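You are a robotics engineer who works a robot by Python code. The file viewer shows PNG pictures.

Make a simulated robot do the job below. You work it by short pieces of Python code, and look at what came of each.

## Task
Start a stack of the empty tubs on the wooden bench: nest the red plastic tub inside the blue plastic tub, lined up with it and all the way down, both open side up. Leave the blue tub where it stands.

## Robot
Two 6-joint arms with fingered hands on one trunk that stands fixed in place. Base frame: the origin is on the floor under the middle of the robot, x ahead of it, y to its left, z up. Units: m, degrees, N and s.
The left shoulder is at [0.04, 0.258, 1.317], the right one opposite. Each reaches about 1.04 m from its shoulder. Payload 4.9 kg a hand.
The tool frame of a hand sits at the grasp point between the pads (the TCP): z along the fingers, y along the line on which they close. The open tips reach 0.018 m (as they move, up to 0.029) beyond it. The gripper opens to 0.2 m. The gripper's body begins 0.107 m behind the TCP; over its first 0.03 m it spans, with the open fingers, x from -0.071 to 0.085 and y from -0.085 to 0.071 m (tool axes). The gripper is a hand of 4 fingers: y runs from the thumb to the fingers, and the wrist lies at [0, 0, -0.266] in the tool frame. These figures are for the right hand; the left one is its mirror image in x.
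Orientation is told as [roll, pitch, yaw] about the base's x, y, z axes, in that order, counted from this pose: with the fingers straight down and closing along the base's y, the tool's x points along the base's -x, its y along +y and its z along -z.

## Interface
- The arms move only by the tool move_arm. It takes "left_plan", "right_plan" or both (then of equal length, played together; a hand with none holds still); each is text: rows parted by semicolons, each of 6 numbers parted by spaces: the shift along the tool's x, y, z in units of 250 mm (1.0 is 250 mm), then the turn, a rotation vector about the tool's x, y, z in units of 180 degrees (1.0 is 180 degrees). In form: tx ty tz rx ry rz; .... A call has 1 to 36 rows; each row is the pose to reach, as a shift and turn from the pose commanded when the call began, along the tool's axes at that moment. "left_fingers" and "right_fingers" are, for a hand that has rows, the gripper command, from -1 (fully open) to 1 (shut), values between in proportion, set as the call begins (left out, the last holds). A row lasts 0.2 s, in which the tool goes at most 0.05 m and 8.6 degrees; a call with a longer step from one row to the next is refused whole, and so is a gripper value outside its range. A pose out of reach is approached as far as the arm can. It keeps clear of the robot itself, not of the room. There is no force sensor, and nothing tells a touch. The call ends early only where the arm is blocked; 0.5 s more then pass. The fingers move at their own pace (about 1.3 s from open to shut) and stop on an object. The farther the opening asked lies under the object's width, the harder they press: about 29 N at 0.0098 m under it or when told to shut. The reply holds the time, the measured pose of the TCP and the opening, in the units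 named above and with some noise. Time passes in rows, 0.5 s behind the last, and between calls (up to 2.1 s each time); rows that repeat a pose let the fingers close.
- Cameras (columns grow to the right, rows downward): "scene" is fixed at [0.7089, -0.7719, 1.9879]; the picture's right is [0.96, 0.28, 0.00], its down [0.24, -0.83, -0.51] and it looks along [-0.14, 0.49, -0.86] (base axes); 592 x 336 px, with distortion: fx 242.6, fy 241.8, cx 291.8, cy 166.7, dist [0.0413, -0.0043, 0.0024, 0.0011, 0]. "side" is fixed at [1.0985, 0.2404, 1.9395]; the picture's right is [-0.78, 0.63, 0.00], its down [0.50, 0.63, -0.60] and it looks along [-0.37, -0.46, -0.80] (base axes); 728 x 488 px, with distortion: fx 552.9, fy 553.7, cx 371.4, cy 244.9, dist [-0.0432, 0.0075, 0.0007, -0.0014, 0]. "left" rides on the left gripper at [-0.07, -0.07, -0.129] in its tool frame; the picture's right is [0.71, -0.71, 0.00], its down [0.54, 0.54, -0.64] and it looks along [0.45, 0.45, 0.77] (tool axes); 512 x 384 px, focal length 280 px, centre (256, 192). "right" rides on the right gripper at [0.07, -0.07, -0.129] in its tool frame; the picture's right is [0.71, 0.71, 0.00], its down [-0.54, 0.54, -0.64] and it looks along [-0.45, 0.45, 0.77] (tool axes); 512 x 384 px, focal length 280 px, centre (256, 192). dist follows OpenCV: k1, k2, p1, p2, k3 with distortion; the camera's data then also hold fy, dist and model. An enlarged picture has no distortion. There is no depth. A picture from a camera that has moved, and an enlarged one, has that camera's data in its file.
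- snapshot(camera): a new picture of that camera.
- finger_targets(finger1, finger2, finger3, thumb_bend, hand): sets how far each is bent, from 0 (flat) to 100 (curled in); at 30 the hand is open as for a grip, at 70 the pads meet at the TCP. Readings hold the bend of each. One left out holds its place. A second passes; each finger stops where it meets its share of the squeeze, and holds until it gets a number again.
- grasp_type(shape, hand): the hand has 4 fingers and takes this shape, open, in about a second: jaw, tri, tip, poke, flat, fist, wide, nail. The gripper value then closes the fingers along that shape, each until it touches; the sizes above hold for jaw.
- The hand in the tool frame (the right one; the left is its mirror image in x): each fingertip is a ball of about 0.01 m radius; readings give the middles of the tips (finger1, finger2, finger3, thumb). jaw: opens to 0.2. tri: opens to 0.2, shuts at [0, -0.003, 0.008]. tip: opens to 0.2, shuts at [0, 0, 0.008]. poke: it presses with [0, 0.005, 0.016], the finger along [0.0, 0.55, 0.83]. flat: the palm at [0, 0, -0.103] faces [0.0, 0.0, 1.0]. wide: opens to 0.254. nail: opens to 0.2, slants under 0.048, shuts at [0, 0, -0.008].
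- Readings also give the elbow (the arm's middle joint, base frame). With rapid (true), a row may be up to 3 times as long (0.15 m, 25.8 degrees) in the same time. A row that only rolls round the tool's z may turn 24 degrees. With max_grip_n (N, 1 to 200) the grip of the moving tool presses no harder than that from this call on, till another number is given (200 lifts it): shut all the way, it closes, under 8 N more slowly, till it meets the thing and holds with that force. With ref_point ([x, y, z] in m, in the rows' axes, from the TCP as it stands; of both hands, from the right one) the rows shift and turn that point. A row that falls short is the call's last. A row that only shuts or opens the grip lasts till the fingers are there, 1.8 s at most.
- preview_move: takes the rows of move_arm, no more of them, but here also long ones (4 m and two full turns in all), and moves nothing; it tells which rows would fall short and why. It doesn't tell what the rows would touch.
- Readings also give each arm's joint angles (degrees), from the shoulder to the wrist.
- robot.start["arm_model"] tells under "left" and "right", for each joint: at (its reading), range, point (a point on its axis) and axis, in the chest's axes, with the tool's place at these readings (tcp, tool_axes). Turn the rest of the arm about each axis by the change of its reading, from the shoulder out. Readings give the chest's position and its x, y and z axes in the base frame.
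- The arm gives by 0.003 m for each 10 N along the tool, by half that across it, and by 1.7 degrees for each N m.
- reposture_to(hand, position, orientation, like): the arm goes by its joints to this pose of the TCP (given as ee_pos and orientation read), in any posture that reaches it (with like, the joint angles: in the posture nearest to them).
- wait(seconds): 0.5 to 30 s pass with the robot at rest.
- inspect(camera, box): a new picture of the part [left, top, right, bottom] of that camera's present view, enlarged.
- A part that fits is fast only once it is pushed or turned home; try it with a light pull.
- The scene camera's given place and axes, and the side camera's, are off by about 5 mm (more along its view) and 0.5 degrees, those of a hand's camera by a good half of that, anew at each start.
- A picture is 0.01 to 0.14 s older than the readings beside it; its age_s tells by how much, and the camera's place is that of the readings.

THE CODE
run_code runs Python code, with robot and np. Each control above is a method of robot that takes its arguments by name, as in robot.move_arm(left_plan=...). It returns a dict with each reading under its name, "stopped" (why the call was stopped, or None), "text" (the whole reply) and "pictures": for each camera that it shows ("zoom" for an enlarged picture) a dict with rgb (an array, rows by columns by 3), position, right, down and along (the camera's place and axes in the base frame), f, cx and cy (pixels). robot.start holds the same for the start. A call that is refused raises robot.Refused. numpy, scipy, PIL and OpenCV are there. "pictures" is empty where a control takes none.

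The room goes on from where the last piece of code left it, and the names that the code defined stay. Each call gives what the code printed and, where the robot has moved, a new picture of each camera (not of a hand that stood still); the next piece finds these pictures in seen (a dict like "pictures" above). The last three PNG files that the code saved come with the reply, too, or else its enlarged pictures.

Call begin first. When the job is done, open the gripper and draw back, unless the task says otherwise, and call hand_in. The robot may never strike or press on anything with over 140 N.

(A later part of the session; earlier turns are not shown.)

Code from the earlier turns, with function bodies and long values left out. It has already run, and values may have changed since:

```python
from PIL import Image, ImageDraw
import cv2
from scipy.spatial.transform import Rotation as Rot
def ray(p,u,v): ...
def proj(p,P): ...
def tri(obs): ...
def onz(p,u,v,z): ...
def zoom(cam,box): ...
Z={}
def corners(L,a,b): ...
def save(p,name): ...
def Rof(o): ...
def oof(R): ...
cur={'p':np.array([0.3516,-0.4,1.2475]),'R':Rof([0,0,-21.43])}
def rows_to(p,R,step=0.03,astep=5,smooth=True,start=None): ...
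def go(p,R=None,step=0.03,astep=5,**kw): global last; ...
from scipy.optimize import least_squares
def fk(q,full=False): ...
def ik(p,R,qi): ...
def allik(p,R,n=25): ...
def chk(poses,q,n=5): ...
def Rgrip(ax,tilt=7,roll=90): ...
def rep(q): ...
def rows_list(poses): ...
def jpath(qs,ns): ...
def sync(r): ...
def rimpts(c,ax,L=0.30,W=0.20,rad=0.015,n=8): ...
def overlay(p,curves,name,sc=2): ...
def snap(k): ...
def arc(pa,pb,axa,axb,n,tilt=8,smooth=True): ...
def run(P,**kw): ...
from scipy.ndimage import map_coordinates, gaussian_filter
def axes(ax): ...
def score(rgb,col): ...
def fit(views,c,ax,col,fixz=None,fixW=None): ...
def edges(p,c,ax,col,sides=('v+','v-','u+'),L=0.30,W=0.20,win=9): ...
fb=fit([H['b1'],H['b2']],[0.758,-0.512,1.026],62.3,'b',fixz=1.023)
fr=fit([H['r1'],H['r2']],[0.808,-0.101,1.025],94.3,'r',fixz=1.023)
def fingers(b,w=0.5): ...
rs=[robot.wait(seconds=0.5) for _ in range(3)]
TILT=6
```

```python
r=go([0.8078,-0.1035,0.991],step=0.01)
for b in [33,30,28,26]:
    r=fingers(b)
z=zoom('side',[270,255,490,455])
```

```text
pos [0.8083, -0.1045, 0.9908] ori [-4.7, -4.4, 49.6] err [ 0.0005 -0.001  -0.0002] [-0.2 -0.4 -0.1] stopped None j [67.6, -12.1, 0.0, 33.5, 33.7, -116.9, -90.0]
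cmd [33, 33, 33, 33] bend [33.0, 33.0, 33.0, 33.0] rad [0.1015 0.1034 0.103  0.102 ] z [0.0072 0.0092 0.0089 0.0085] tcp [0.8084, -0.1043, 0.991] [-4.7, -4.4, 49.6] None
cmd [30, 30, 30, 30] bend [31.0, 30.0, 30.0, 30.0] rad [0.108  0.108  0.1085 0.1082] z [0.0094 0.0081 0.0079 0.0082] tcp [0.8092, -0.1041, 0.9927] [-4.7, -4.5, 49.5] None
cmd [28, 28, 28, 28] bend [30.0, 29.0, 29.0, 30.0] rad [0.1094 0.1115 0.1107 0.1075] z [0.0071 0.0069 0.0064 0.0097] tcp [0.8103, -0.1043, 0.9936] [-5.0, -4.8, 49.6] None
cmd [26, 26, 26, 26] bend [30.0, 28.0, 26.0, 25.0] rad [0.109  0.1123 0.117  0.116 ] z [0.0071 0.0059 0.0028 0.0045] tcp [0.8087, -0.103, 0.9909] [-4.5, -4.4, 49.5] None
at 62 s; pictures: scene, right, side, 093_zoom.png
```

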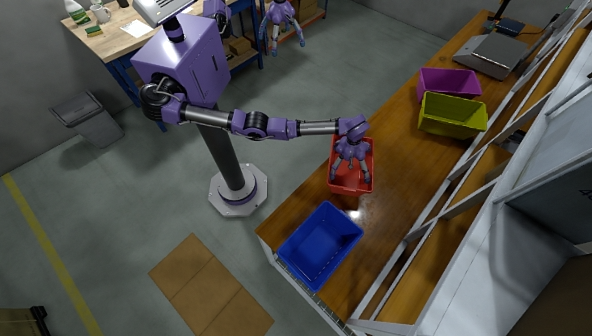

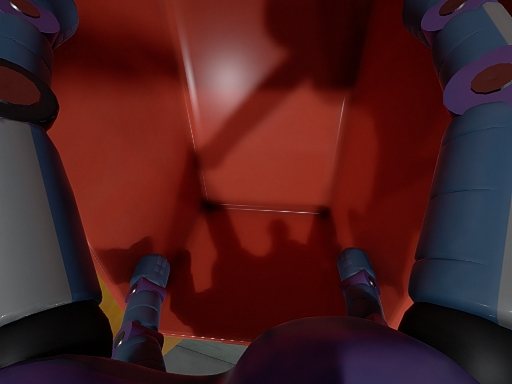

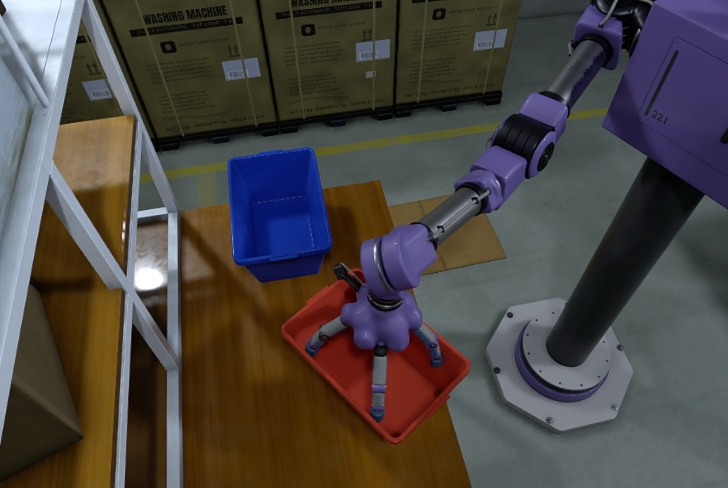

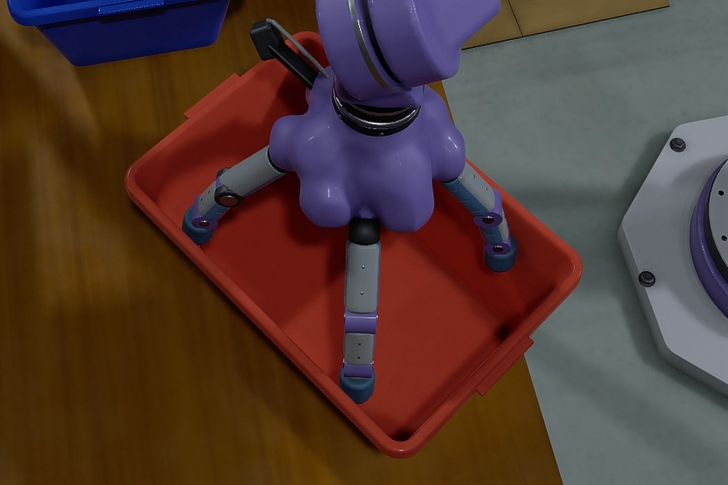

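```python
def Rtub(x): # x: cx,cy,cz,yaw,roll(about long axis),pitch
    return Rot.from_euler('ZXY',[x[3],x[4],x[5]],degrees=True).as_matrix()
def tubedges(p,x,col,win,L=0.302,W=0.202):
    Rr=Rtub(x);u,v,w_=Rr.T;c=np.array(x[:3]);f=p['rgb'].astype(float)+6
    sc=(f[...,2]-f[...,1]-0.3*f[...,0])/f.sum(2) if col=='b' else (f[...,0]-f[...,1]-0.3*f[...,2])/f.sum(2)
    sc=gaussian_filter(sc,0.8);h,w=sc.shape;out=[]
    for sd in ('u+','u-','v+','v-'):
        sg=1 if sd[1]=='+' else -1
        n,t,hl,ht=(v,u,W/2,L/2) if sd[0]=='v' else (u,v,L/2,W/2)
        if (p['position']-(c+sg*n*hl))@(sg*n)>-0.0: continue   # only sides whose top edge is the silhouette
        for k in np.linspace(-ht+0.022,ht-0.022,36):
            if sd[0]=='u' and abs(k)<0.04: continue
            X=c+sg*n*hl+t*k
            if (X-p['position'])@p['along']<0.03: continue
            a,b,d=proj(p,np.array([X,X+t*0.001,X+sg*n*0.001]));tt=(b-a)/np.linalg.norm(b-a);nn=np.array([-tt[1],tt[0]]);nn*=np.sign(nn@(d-a))
            if not(win<a[0]<w-win and win<a[1]<h-win): continue
            ss=np.arange(-win,win,0.2)
            pr=np.mean([map_coordinates(sc,[a[1]+ss*nn[1]+j*tt[1]-.5,a[0]+ss*nn[0]+j*tt[0]-.5],order=1) for j in (-1,0,1)],0)
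            bg=np.median(pr[-10:]);fg=np.median(pr[:20])
            if fg-bg<0.1 or fg<0.25: continue
            i=np.where(pr>bg+0.5*(fg-bg))[0][-1]
            if i>len(ss)-8: continue
            out.append((sd,a+ss[i]*nn))
    return out
z2=zoom('scene',[310,122,390,202])
def blend(a,b,name):
    A=a['rgb'].astype(float);B_=b['rgb'].astype(float)
    ga=cv2.Canny(cv2.GaussianBlur(a['rgb'],(3,3),0),25,60)>0
    o=b['rgb'].copy();o[ga]=(0,255,0);Image.fromarray(o).resize((o.shape[1]*3//2,o.shape[0]*3//2)).save(name)
blend(Z['side_r'],z,'o1.png');blend(Z['scene_r'],z2,'o2.png')
```

```text
at 62 s; pictures: o1.png, o2.png
```

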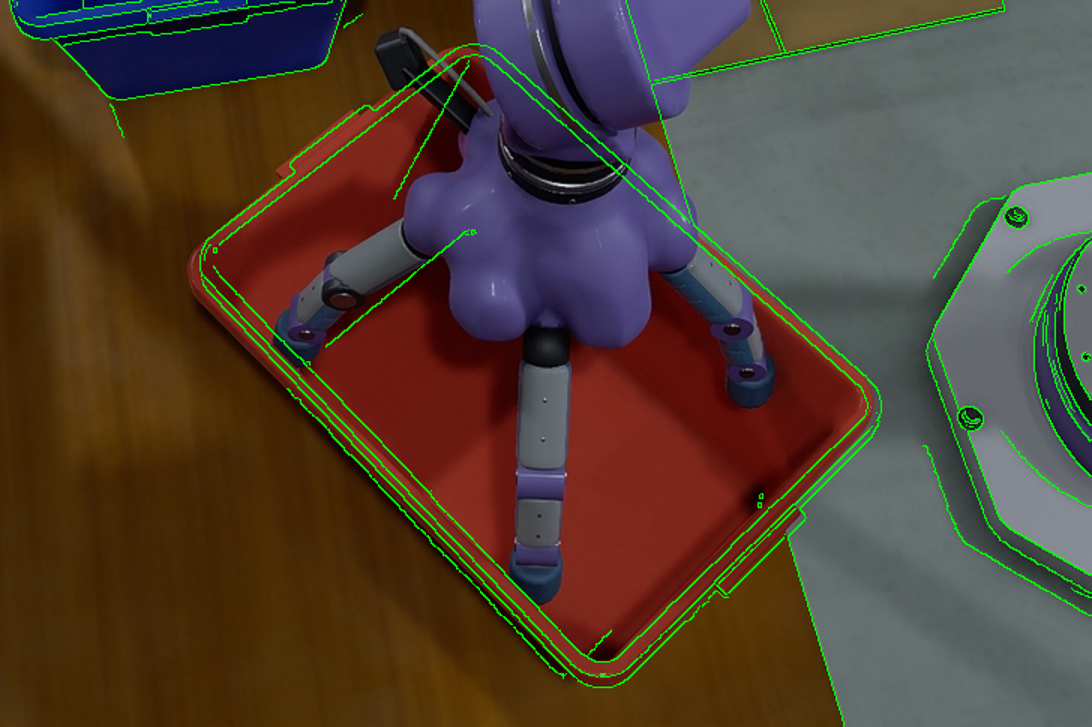

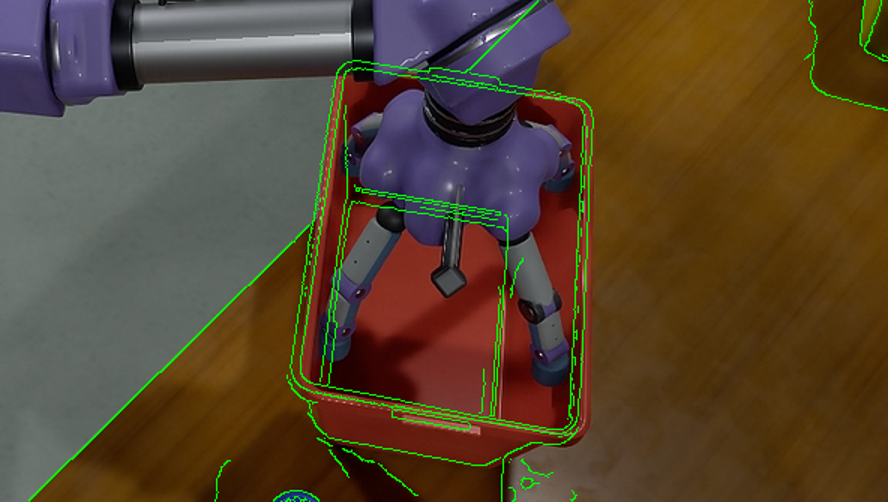

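```python
r=fingers(26)
r=fingers(24)
z=zoom('side',[270,255,490,455]);z2=zoom('scene',[310,122,390,202])
blend(Z['side_r'],z,'o1.png');blend(Z['scene_r'],z2,'o2.png')
```

```text
cmd [26, 26, 26, 26] bend [30.0, 30.0, 24.0, 24.0] rad [0.1107 0.1094 0.1198 0.1178] z [0.0063 0.0068 0.0027 0.0037] tcp [0.8089, -0.1034, 0.9911] [-4.1, -4.2, 49.7] None
cmd [24, 24, 24, 24] bend [27.0, 25.0, 27.0, 30.0] rad [0.1145 0.1185 0.1143 0.1121] z [0.0018 0.0033 0.0049 0.0085] tcp [0.8108, -0.1052, 0.9926] [-5.1, -4.8, 49.5] None
at 66 s; pictures: scene, side, o1.png, o2.png
```

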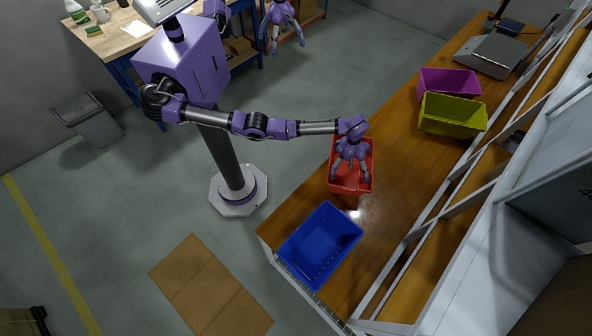

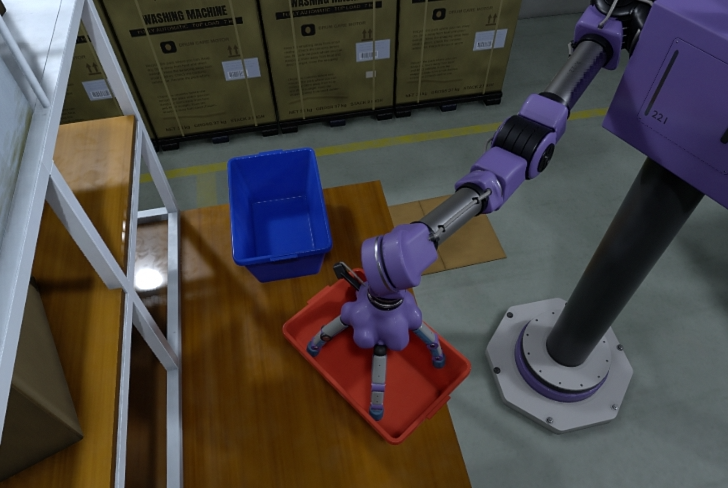

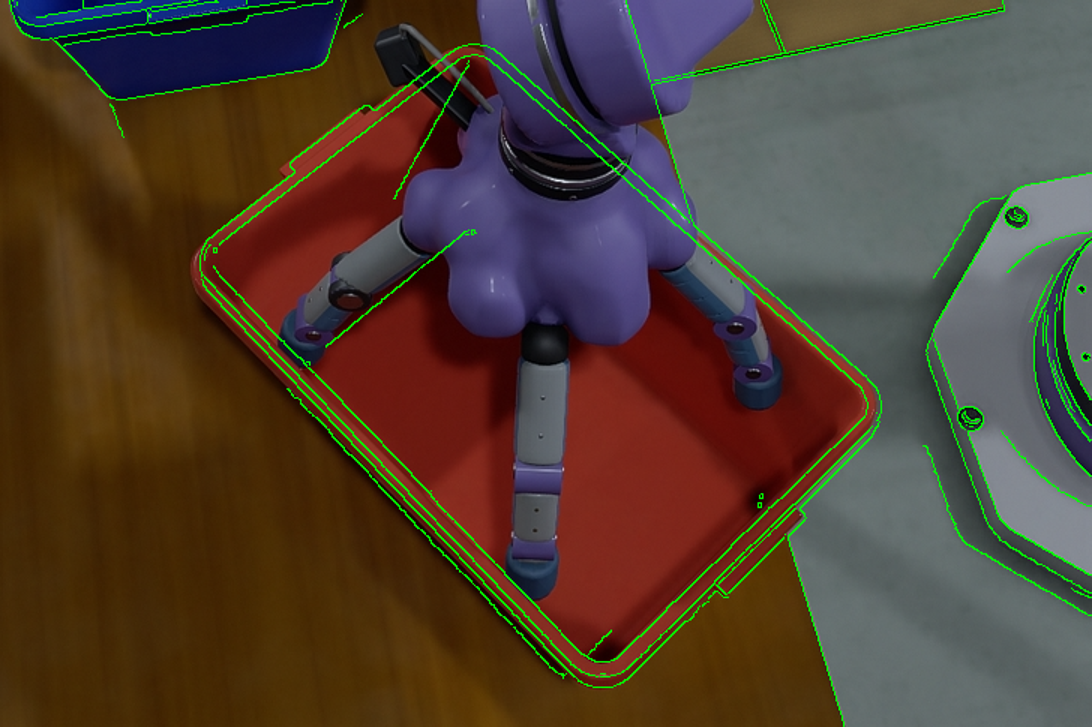

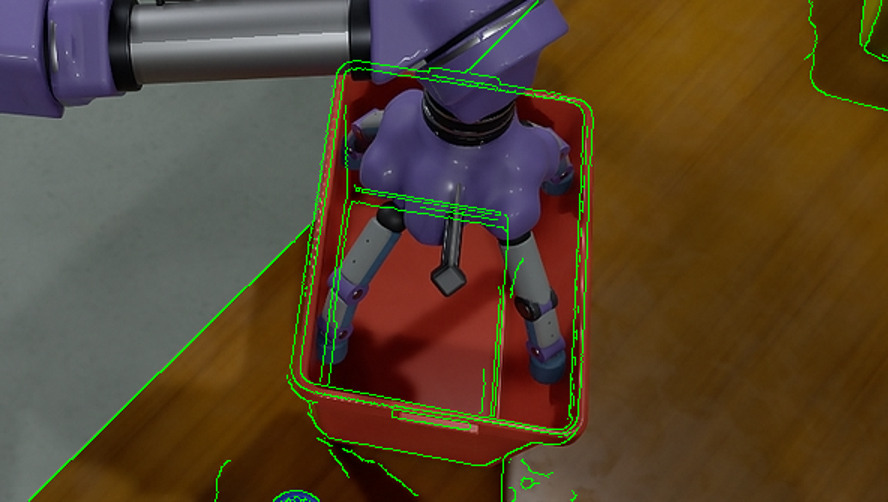

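```python
def rd(w=0.5):
    r=robot.wait(seconds=w)
    T=np.array(r['right_fingertips']);print(r['clock'],'bend',r['right_bend'],'rad',np.linalg.norm(T[:,:2],axis=1),'z',T[:,2],'tcp',r['right_ee_pos'],r['right_orientation']);return r
for w in [0.5,0.6,0.7,0.5,0.8,0.5]: r=rd(w)
print(r['right_fingertips'])
```

```text
66.5 bend [27.0, 25.0, 27.0, 30.0] rad [0.1145 0.1185 0.1143 0.1121] z [0.0018 0.0033 0.0049 0.0085] tcp [0.8108, -0.1052, 0.9926] [-5.1, -4.8, 49.5]
67.1 bend [27.0, 25.0, 27.0, 30.0] rad [0.1145 0.1185 0.1143 0.1121] z [0.0018 0.0033 0.0049 0.0085] tcp [0.8108, -0.1052, 0.9926] [-5.1, -4.8, 49.5]
67.8 bend [27.0, 25.0, 27.0, 30.0] rad [0.1145 0.1185 0.1143 0.1121] z [0.0018 0.0033 0.0049 0.0085] tcp [0.8108, -0.1052, 0.9926] [-5.1, -4.8, 49.5]
68.3 bend [27.0, 25.0, 27.0, 30.0] rad [0.1145 0.1185 0.1143 0.1121] z [0.0018 0.0033 0.0049 0.0085] tcp [0.8108, -0.1052, 0.9926] [-5.1, -4.8, 49.5]
69.1 bend [27.0, 25.0, 27.0, 30.0] rad [0.1145 0.1185 0.1143 0.1121] z [0.0018 0.0033 0.0049 0.0085] tcp [0.8108, -0.1052, 0.9926] [-5.1, -4.8, 49.5]
69.6 bend [27.0, 25.0, 27.0, 30.0] rad [0.1145 0.1185 0.1143 0.1121] z [0.0018 0.0033 0.0049 0.0085] tcp [0.8108, -0.1052, 0.9926] [-5.1, -4.8, 49.5]
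[[0.1141, -0.0094, 0.0018], [-0.0085, 0.1182, 0.0033], [-0.1141, 0.0064, 0.0049], [0.0004, -0.1121, 0.0085]]
at 70 s; pictures: scene, side
```

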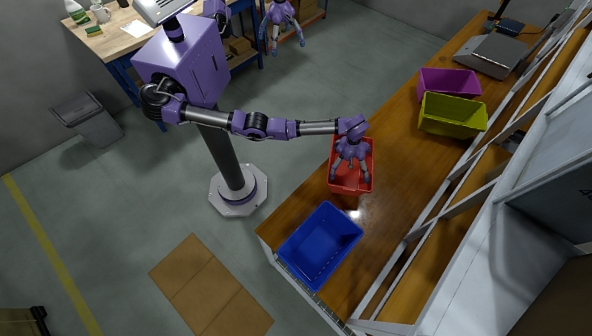

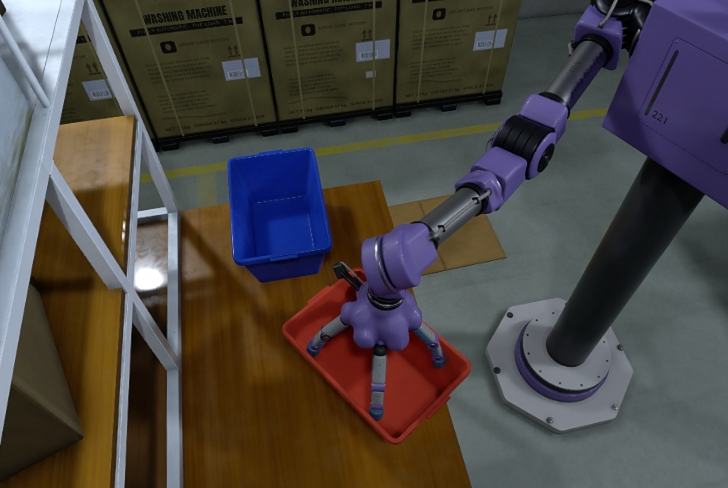

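```python
za,z2a=z,z2;h0=robot.snapshot(camera='right')['pictures']['right']
r=go([0.8078,-0.1035,1.006],step=0.003)
print(r['right_fingertips']);r=rd(1.5);print(r['right_fingertips'])
z=zoom('side',[270,255,490,455]);z2=zoom('scene',[310,122,390,202]);h1=robot.snapshot(camera='right')['pictures']['right']
blend(za,z,'o1.png');blend(z2a,z2,'o2.png');blend(h0,h1,'o3.png')
```

```text
pos [0.8093, -0.1032, 1.0062] ori [-4.3, -4.6, 49.6] err [0.0015 0.0003 0.0002] [ 0.2 -0.3 -0.1] stopped None j [68.6, -12.1, 0.0, 33.7, 35.2, -118.8, -88.9]
[[0.1183, -0.0067, 0.0021], [-0.006, 0.1193, 0.0027], [-0.1149, 0.0046, 0.0046], [-0.0003, -0.1102, 0.0096]]
73.1 bend [25.0, 24.0, 27.0, 30.0] rad [0.1185 0.1195 0.115  0.1102] z [0.0021 0.0027 0.0046 0.0096] tcp [0.8092, -0.1033, 1.0061] [-4.3, -4.6, 49.6]
[[0.1183, -0.0067, 0.0021], [-0.006, 0.1193, 0.0027], [-0.1149, 0.0046, 0.0046], [-0.0003, -0.1102, 0.0096]]
at 73 s; pictures: scene, right, side, o1.png, o2.png, o3.png
```

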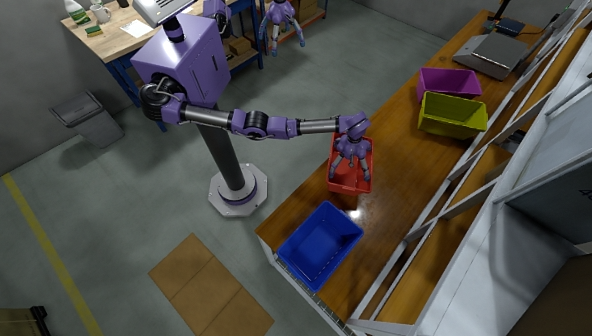

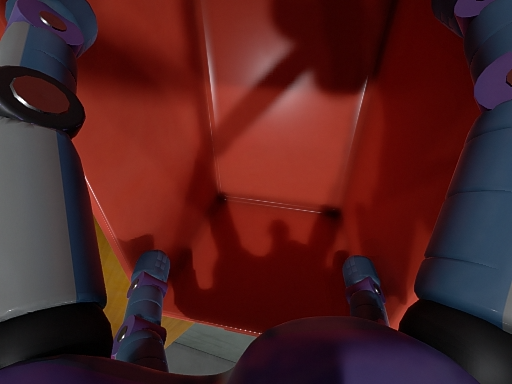

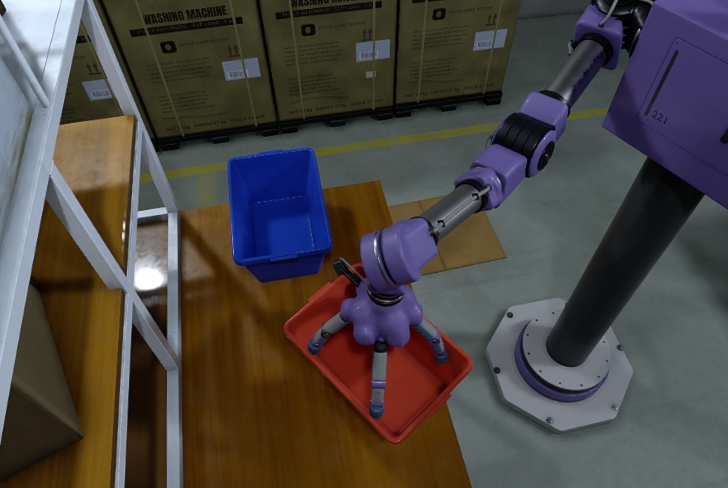

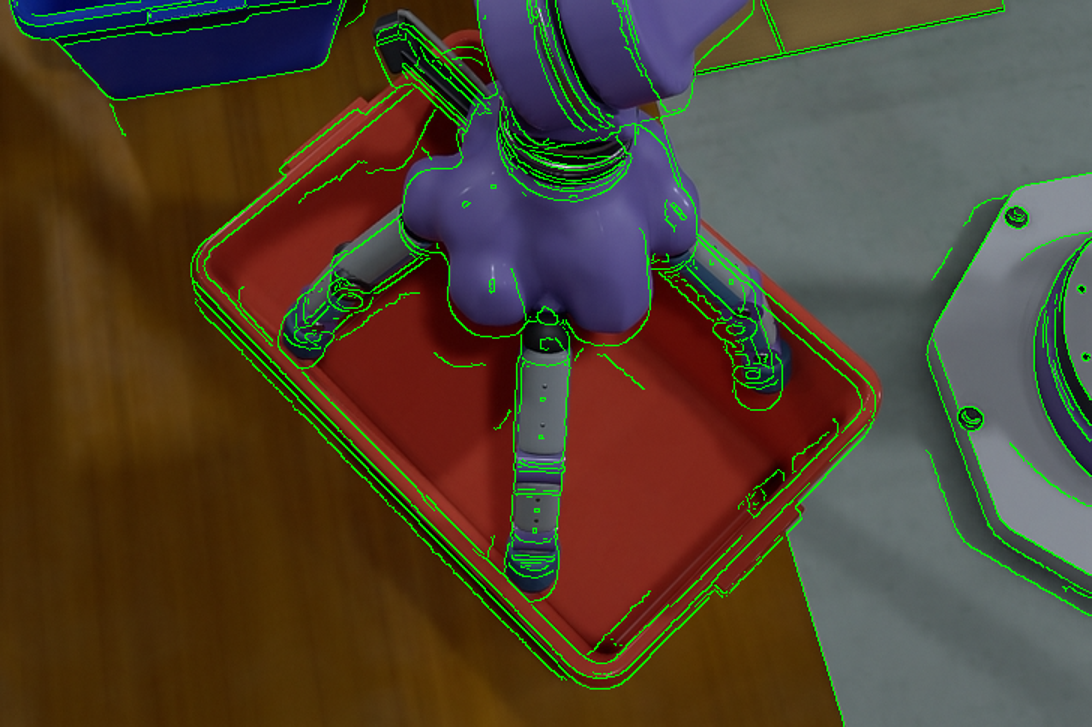

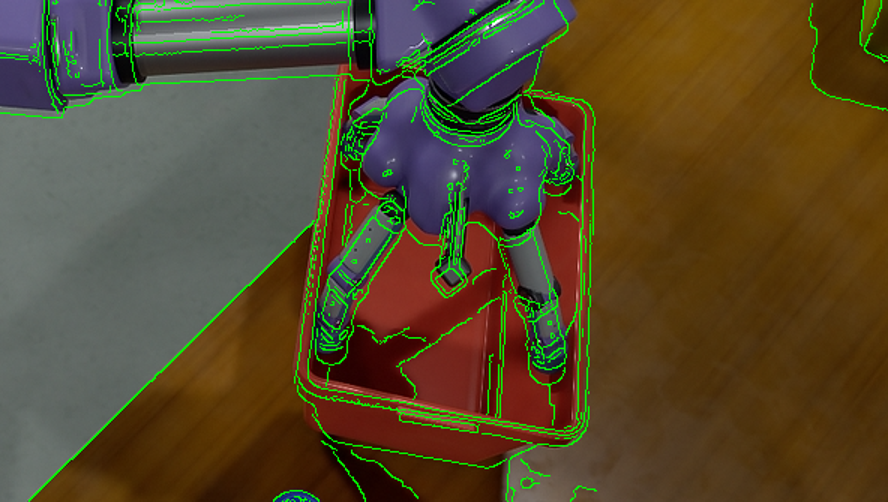

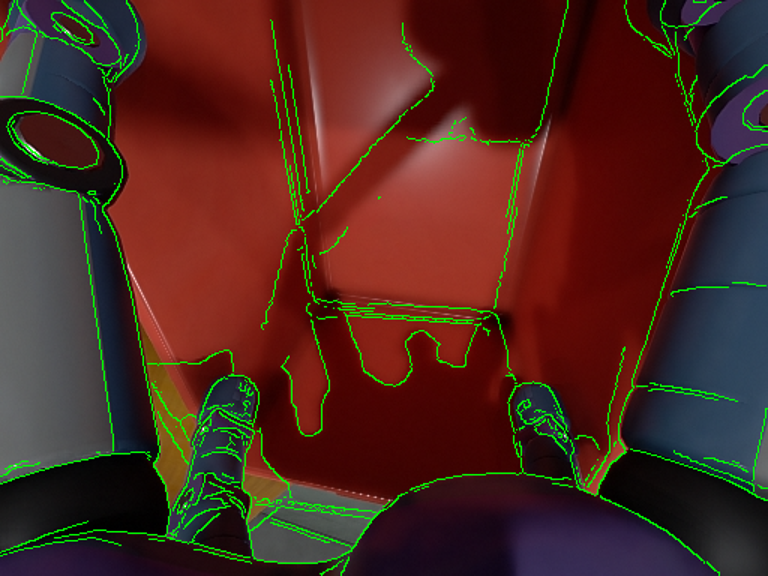

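```python
r=go([0.8078,-0.1035,0.993],step=0.003)
print(r['right_fingertips'])
r=go([0.785,-0.115,0.993],Rgrip(76,TILT),step=0.004,astep=1.5)
print(r['right_fingertips'])
r=fingers(32);r=fingers(40,1.0)
r=go([0.785,-0.115,1.10],step=0.012)
z=zoom('side',[270,255,490,455]);z2=zoom('scene',[305,122,385,202])
```

```text
pos [0.8104, -0.1021, 0.9962] ori [-4.2, -5.5, 49.9] err [0.0026 0.0014 0.0032] [ 1.  -0.8  0.2] stopped None j [67.6, -11.9, 0.0, 34.2, 35.0, -117.2, -90.2]
[[0.1193, -0.0182, 0.0014], [-0.0112, 0.1119, 0.0057], [-0.119, -0.0009, 0.0039], [-0.0003, -0.116, 0.0062]]
pos [0.7872, -0.1137, 0.9976] ori [-5.3, -5.4, 31.8] err [0.0022 0.0013 0.0046] [-0.3 -1.5  0.6] stopped None j [60.2, -13.1, 0.0, 47.8, 35.2, -126.6, -68.2]
[[0.1168, -0.0107, 0.0035], [-0.0071, 0.1154, 0.0051], [-0.1156, 0.0045, 0.0051], [0.0003, -0.1119, 0.0081]]
cmd [32, 32, 32, 32] bend [35.0, 34.0, 32.0, 31.0] rad [0.097  0.1002 0.1037 0.1241] z [ 0.0108  0.0106  0.0087 -0.0015] tcp [0.7861, -0.1149, 0.993] [-4.4, -4.5, 31.3] None
cmd [40, 40, 40, 40] bend [33.0, 40.0, 40.0, 35.0] rad [0.1044 0.0852 0.0847 0.0992] z [0.0012 0.0081 0.008  0.0091] tcp [0.7863, -0.115, 0.9929] [-4.4, -4.5, 31.4] None
pos [0.7852, -0.1153, 1.1008] ori [-4.4, -4.5, 31.4] err [ 0.0002 -0.0003  0.0008] [ 0.  -0.3  0.2] stopped None j [69.4, -12.8, 0.0, 46.3, 48.2, -142.5, -56.6]
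at 86 s; pictures: scene, right, side, 124_zoom.png, 125_zoom.png
```

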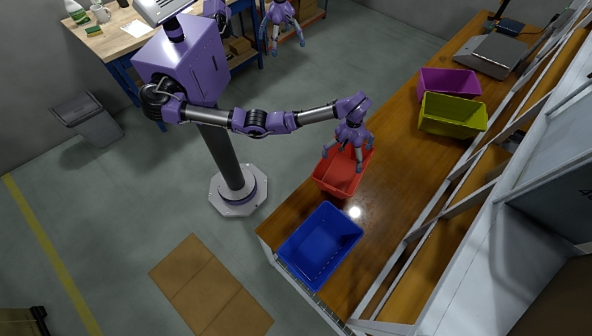

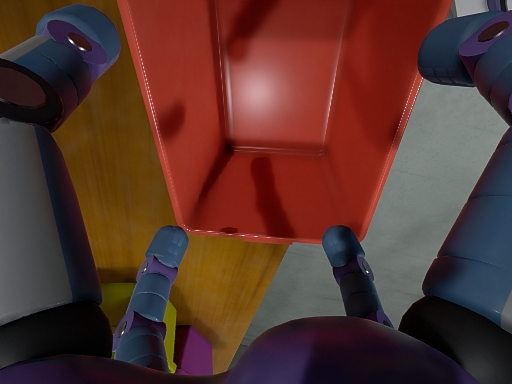

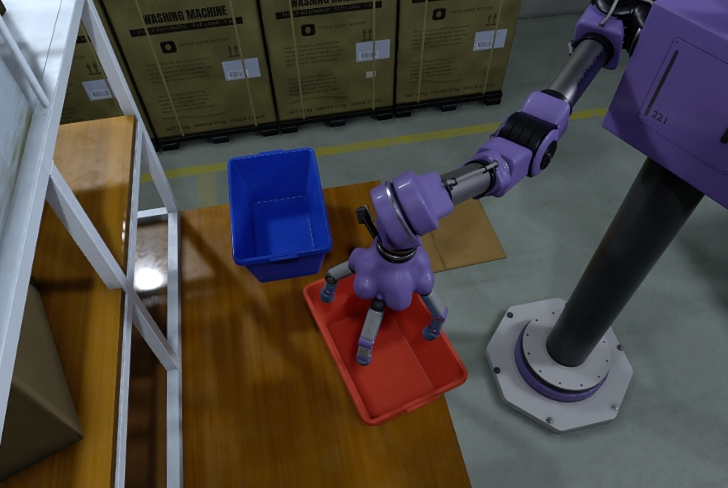

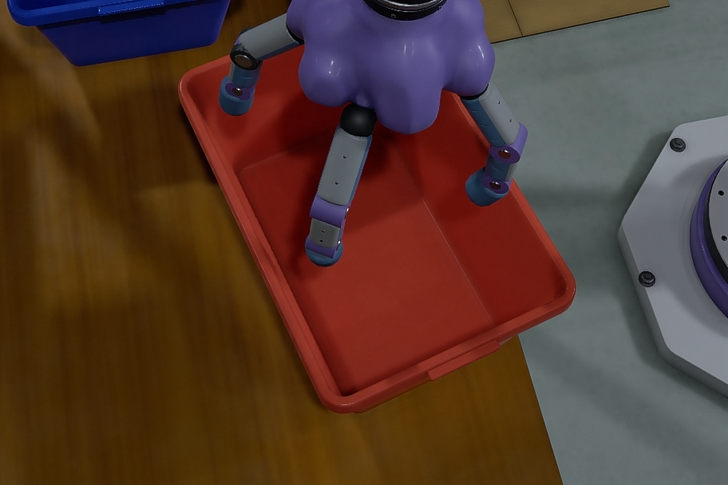

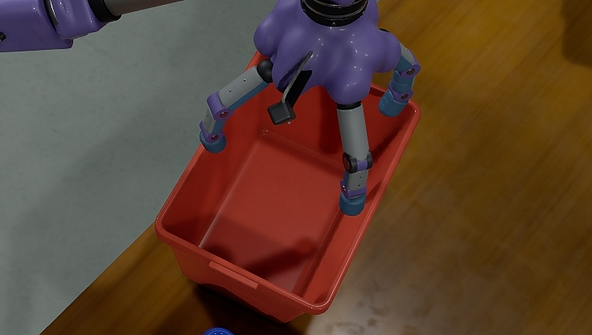

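```python
snap('r3')
fr=fit([H['r3']],[0.785,-0.113,1.025],76,'r',fixz=1.025)
fr=fit([H['r3']],[fr[0],fr[1],1.025],fr[3],'r',fixz=1.025)
overlay(H['r3'],[rimpts([fr[0],fr[1],1.025],fr[3])],'o1.png')
r=robot.grasp_type(shape='wide',hand='right');r=robot.wait(seconds=1);print(r['right_fingertips'],r['right_gripper_width'])
def Rp(ax,tilt=1.5): return Rgrip(ax,tilt,135)
for p,ax in [((fr[0],fr[1],1.0),fr[3]),((fr[0],fr[1],1.17),fr[3]),((0.759,-0.51,1.17),62.3),((0.759,-0.51,1.02),62.3)]:
    print(p,ik(np.array(p),Rp(ax),[75,0,0,30,45,-130,-110]))
```

```text
r [ 0.7816 -0.1204  1.1033 76.452   0.2018] n 70 med 0.21
r [ 0.781  -0.1223  1.0328 76.5167  0.202 ] n 67 med 0.2
[[0.139, -0.0005, -0.0087], [-0.0001, 0.1383, -0.009], [-0.1377, 0.0002, -0.0087], [0.0, -0.1367, -0.0122]] 0.2533
(np.float64(0.7810485037567196), np.float64(-0.12229892609361435), 1.0) (array([  65.5187,  -11.2787,    0.    ,   38.9671,   41.6677, -130.1032,
       -110.543 ]), np.float64(5.787975068380687e-09))
(np.float64(0.7810485037567196), np.float64(-0.12229892609361435), 1.17) (array([  81.2586,  -10.9978,    0.    ,   34.1217,   60.6175, -151.5478,
        -93.5988]), np.float64(4.2946266591112554e-12))
(0.759, -0.51, 1.17) (array([  84.2454,   19.6173,    0.    ,   27.8219,   58.8549, -144.0392,
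       -114.1066]), np.float64(2.7921355451506684e-10))
(0.759, -0.51, 1.02) (array([  68.4998,   20.2225,    0.    ,   34.6535,   53.5421, -128.9363,
       -123.1136]), np.float64(2.376044257980866e-10))
at 88 s; pictures: scene, right, side, o1.png
```

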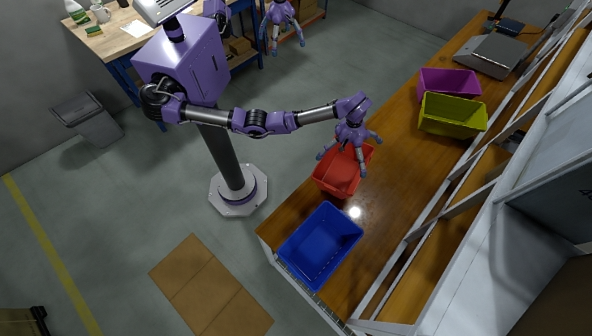

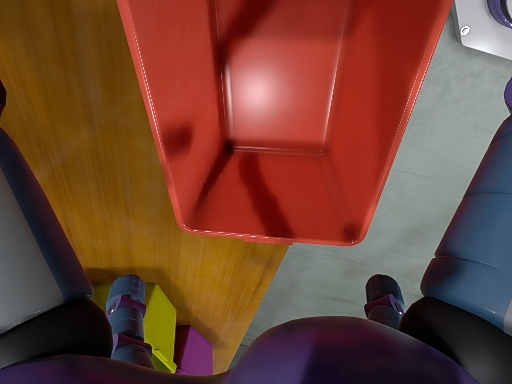

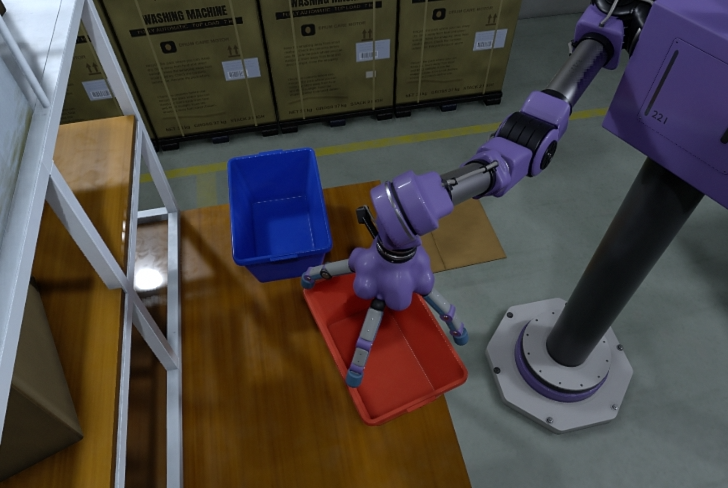

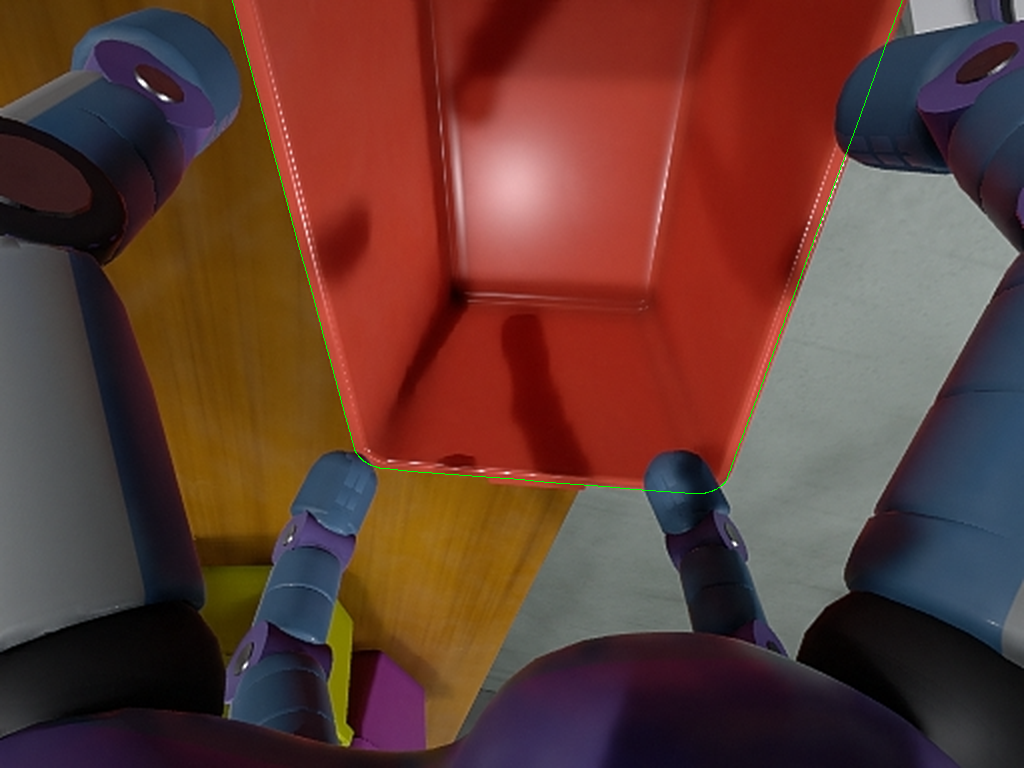

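```python
TILT=1.0
r=go([0.7805,-0.124,1.10],Rp(76.5,TILT),step=0.01,astep=4);snap('r4')
f4=fit([H['r4']],[0.781,-0.1223,1.025],76.5,'r',fixz=1.025)
overlay(H['r4'],[rimpts([0.781,-0.1223,1.025],76.5)],'o1.png')
r=go([0.7805,-0.124,1.045],step=0.008);snap('r5')
f5=fit([H['r5']],[0.781,-0.1223,1.025],76.5,'r',fixz=1.025)
f45=fit([H['r3'],H['r4'],H['r5']],[0.781,-0.1223,1.025],76.5,'r')
z=zoom('side',[270,240,490,440]);z2=zoom('scene',[300,122,390,207])
save(z,'o2.png');save(z2,'o3.png')
```

```text
pos [0.7818, -0.1228, 1.0997] ori [-1.5, -0.1, 76.3] err [ 0.0013  0.0012 -0.0003] [-0.  -0.5 -0.2] stopped None j [73.5, -11.0, 0.0, 38.7, 53.6, -144.5, -99.8]
r [ 0.7818 -0.1216  1.0184 76.5928  0.2022] n 79 med 0.16
pos [0.7806, -0.1244, 1.0452] ori [-1.1, 0.1, 76.5] err [ 0.0001 -0.0004  0.0002] [-0.1 -0.1  0. ] stopped None j [69.0, -11.0, 0.0, 39.1, 47.3, -137.1, -105.8]
r [ 0.7814 -0.1238  0.9652 76.6909  0.2009] n 75 med 0.1
r [ 0.7813 -0.1211  1.0234 76.5399  0.2035] n 219 med 0.28
at 96 s; pictures: scene, right, side, o1.png, o2.png, o3.png
```

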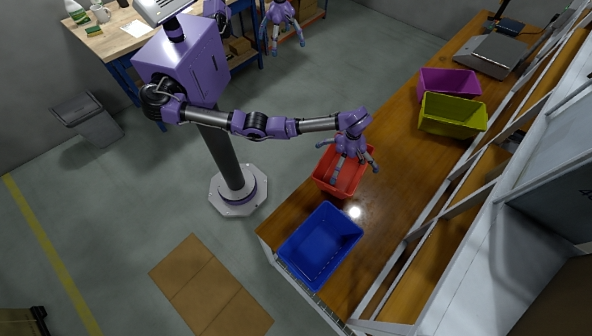

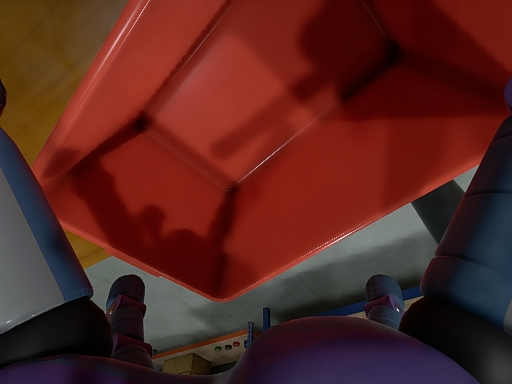

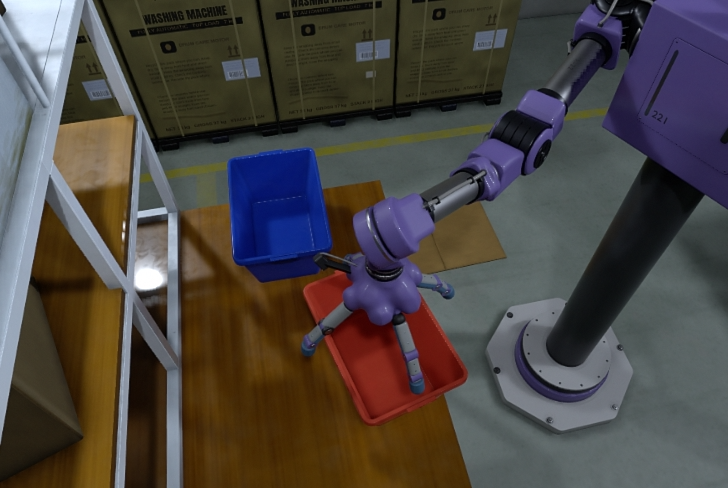

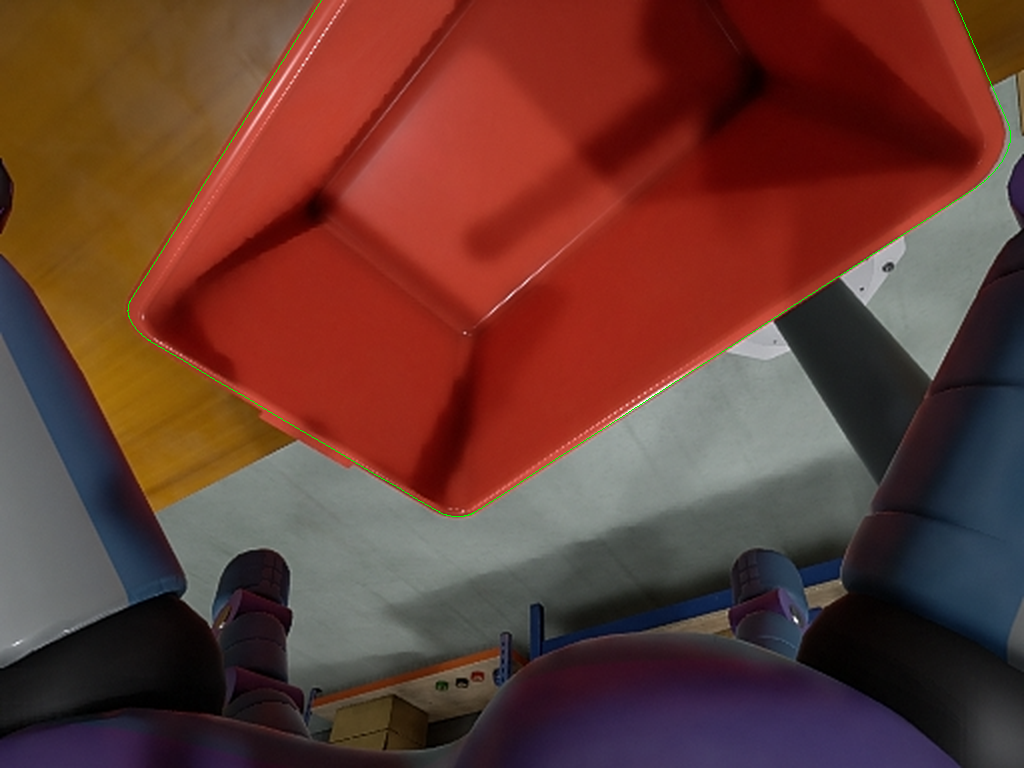

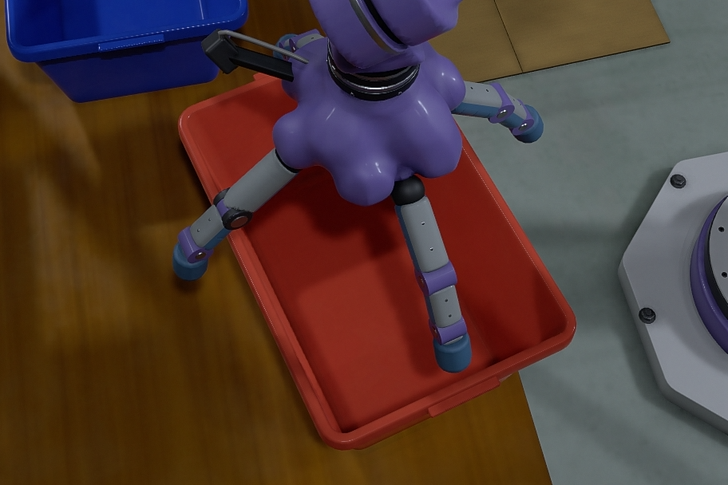

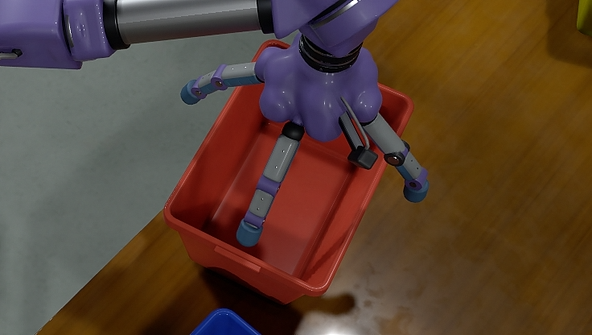

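```python
def gv(w): return 1-2*w/0.254
def hold(n=4,**kw):
    r=robot.move_arm(right_plan='; '.join(['0 0 0 0 0 0']*n),**kw);print('w',r['right_gripper_width'],r['right_fingertips'],r['right_ee_pos'],r['right_orientation']);return r
r=hold(4,right_fingers=gv(0.23))
r=go([0.7812,-0.1222,1.015],step=0.005)
r=hold(4,right_fingers=gv(0.212))
z=zoom('side',[270,240,490,440]);save(z,'o1.png')
r=hold(6,right_fingers=gv(0.186))
za=zoom('side',[270,240,490,440]);z2a=zoom('scene',[300,122,390,207]);h0=robot.snapshot(camera='right')['pictures']['right']
save(za,'o2.png');save(z2a,'o3.png')
```

```text
w 0.2292 [[0.1233, 0.0, -0.001], [-0.0002, 0.1241, -0.0016], [-0.1253, -0.0002, -0.0009], [-0.0002, -0.1244, -0.002]] [0.7805, -0.1243, 1.0451] [-1.1, 0.1, 76.5]
pos [0.7828, -0.1226, 1.0162] ori [-1.1, 0.1, 76.5] err [ 0.0016 -0.0004  0.0012] [-0.1 -0.1  0. ] stopped None j [67.4, -11.2, 0.0, 37.8, 43.4, -131.9, -109.2]
w 0.2117 [[0.1159, -0.0004, 0.0054], [0.0002, 0.1157, 0.0049], [-0.1153, 0.0004, 0.0054], [0.0005, -0.1159, 0.0051]] [0.7828, -0.1226, 1.0162] [-1.1, 0.1, 76.5]
w 0.1916 [[0.0957, 0.0, 0.0112], [0.0003, 0.1079, 0.0079], [-0.0953, 0.0, 0.0105], [-0.0007, -0.1139, 0.0055]] [0.783, -0.1226, 1.0167] [-1.1, 0.1, 76.5]
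at 104 s; pictures: scene, right, side, o1.png, o2.png, o3.png
```

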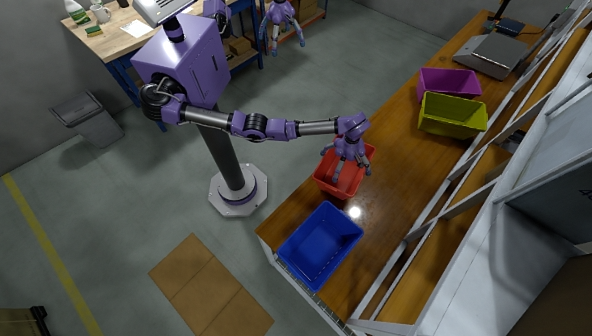

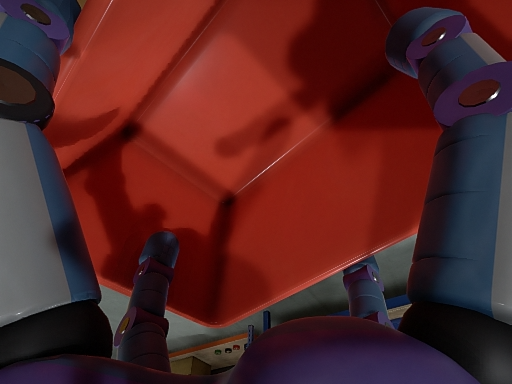

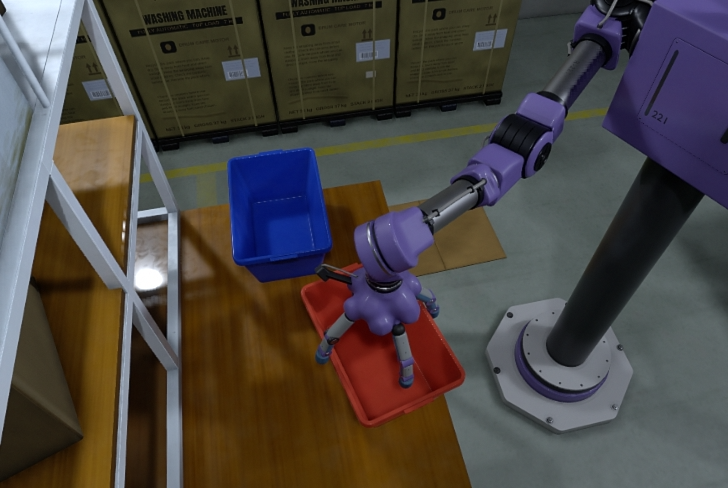

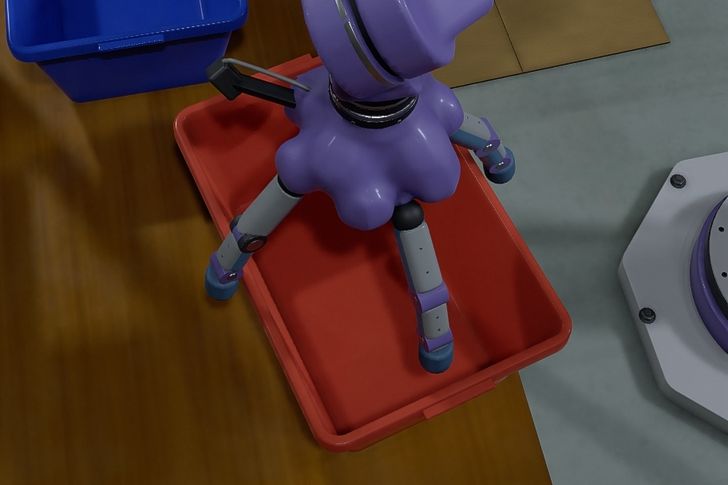

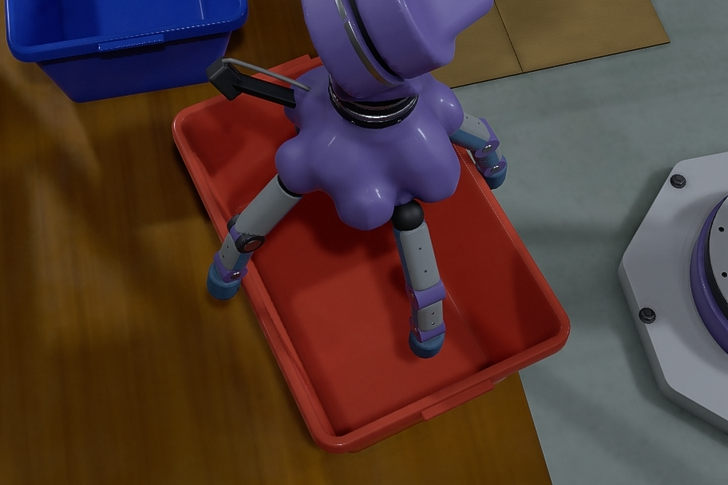

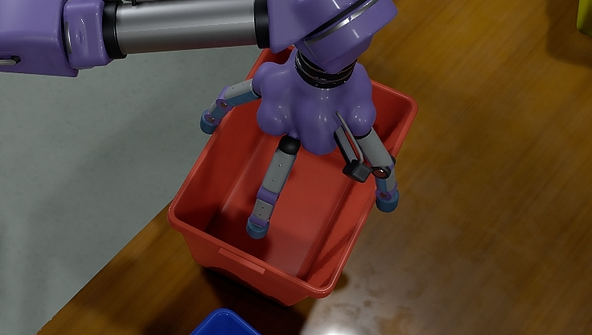

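```python
r=go([0.7812,-0.1222,1.035],step=0.004)
print(r['right_fingertips']);r=rd(1.5);print(r['right_fingertips'])
z=zoom('side',[270,240,490,440]);z2=zoom('scene',[300,122,390,207]);h1=robot.snapshot(camera='right')['pictures']['right']
blend(za,z,'o1.png');blend(z2a,z2,'o2.png');blend(h0,h1,'o3.png')
```

```text
pos [0.7816, -0.1221, 1.0355] ori [-1.1, 0.1, 76.5] err [0.0004 0.0001 0.0005] [-0.1 -0.1  0. ] stopped None j [68.6, -11.2, 0.0, 38.3, 45.7, -134.9, -107.1]
[[0.1025, -0.0005, 0.0074], [0.0004, 0.103, 0.008], [-0.1023, 0.0005, 0.0079], [-0.0001, -0.1038, 0.008]]
107.3 bend [33.0, 33.0, 33.0, 33.0] rad [0.1025 0.103  0.1023 0.1038] z [0.0074 0.008  0.0079 0.008 ] tcp [0.7816, -0.1219, 1.0355] [-1.1, 0.1, 76.5]
[[0.1025, -0.0005, 0.0074], [0.0004, 0.103, 0.008], [-0.1023, 0.0005, 0.0079], [-0.0001, -0.1038, 0.008]]
at 107 s; pictures: scene, right, side, o1.png, o2.png, o3.png
```

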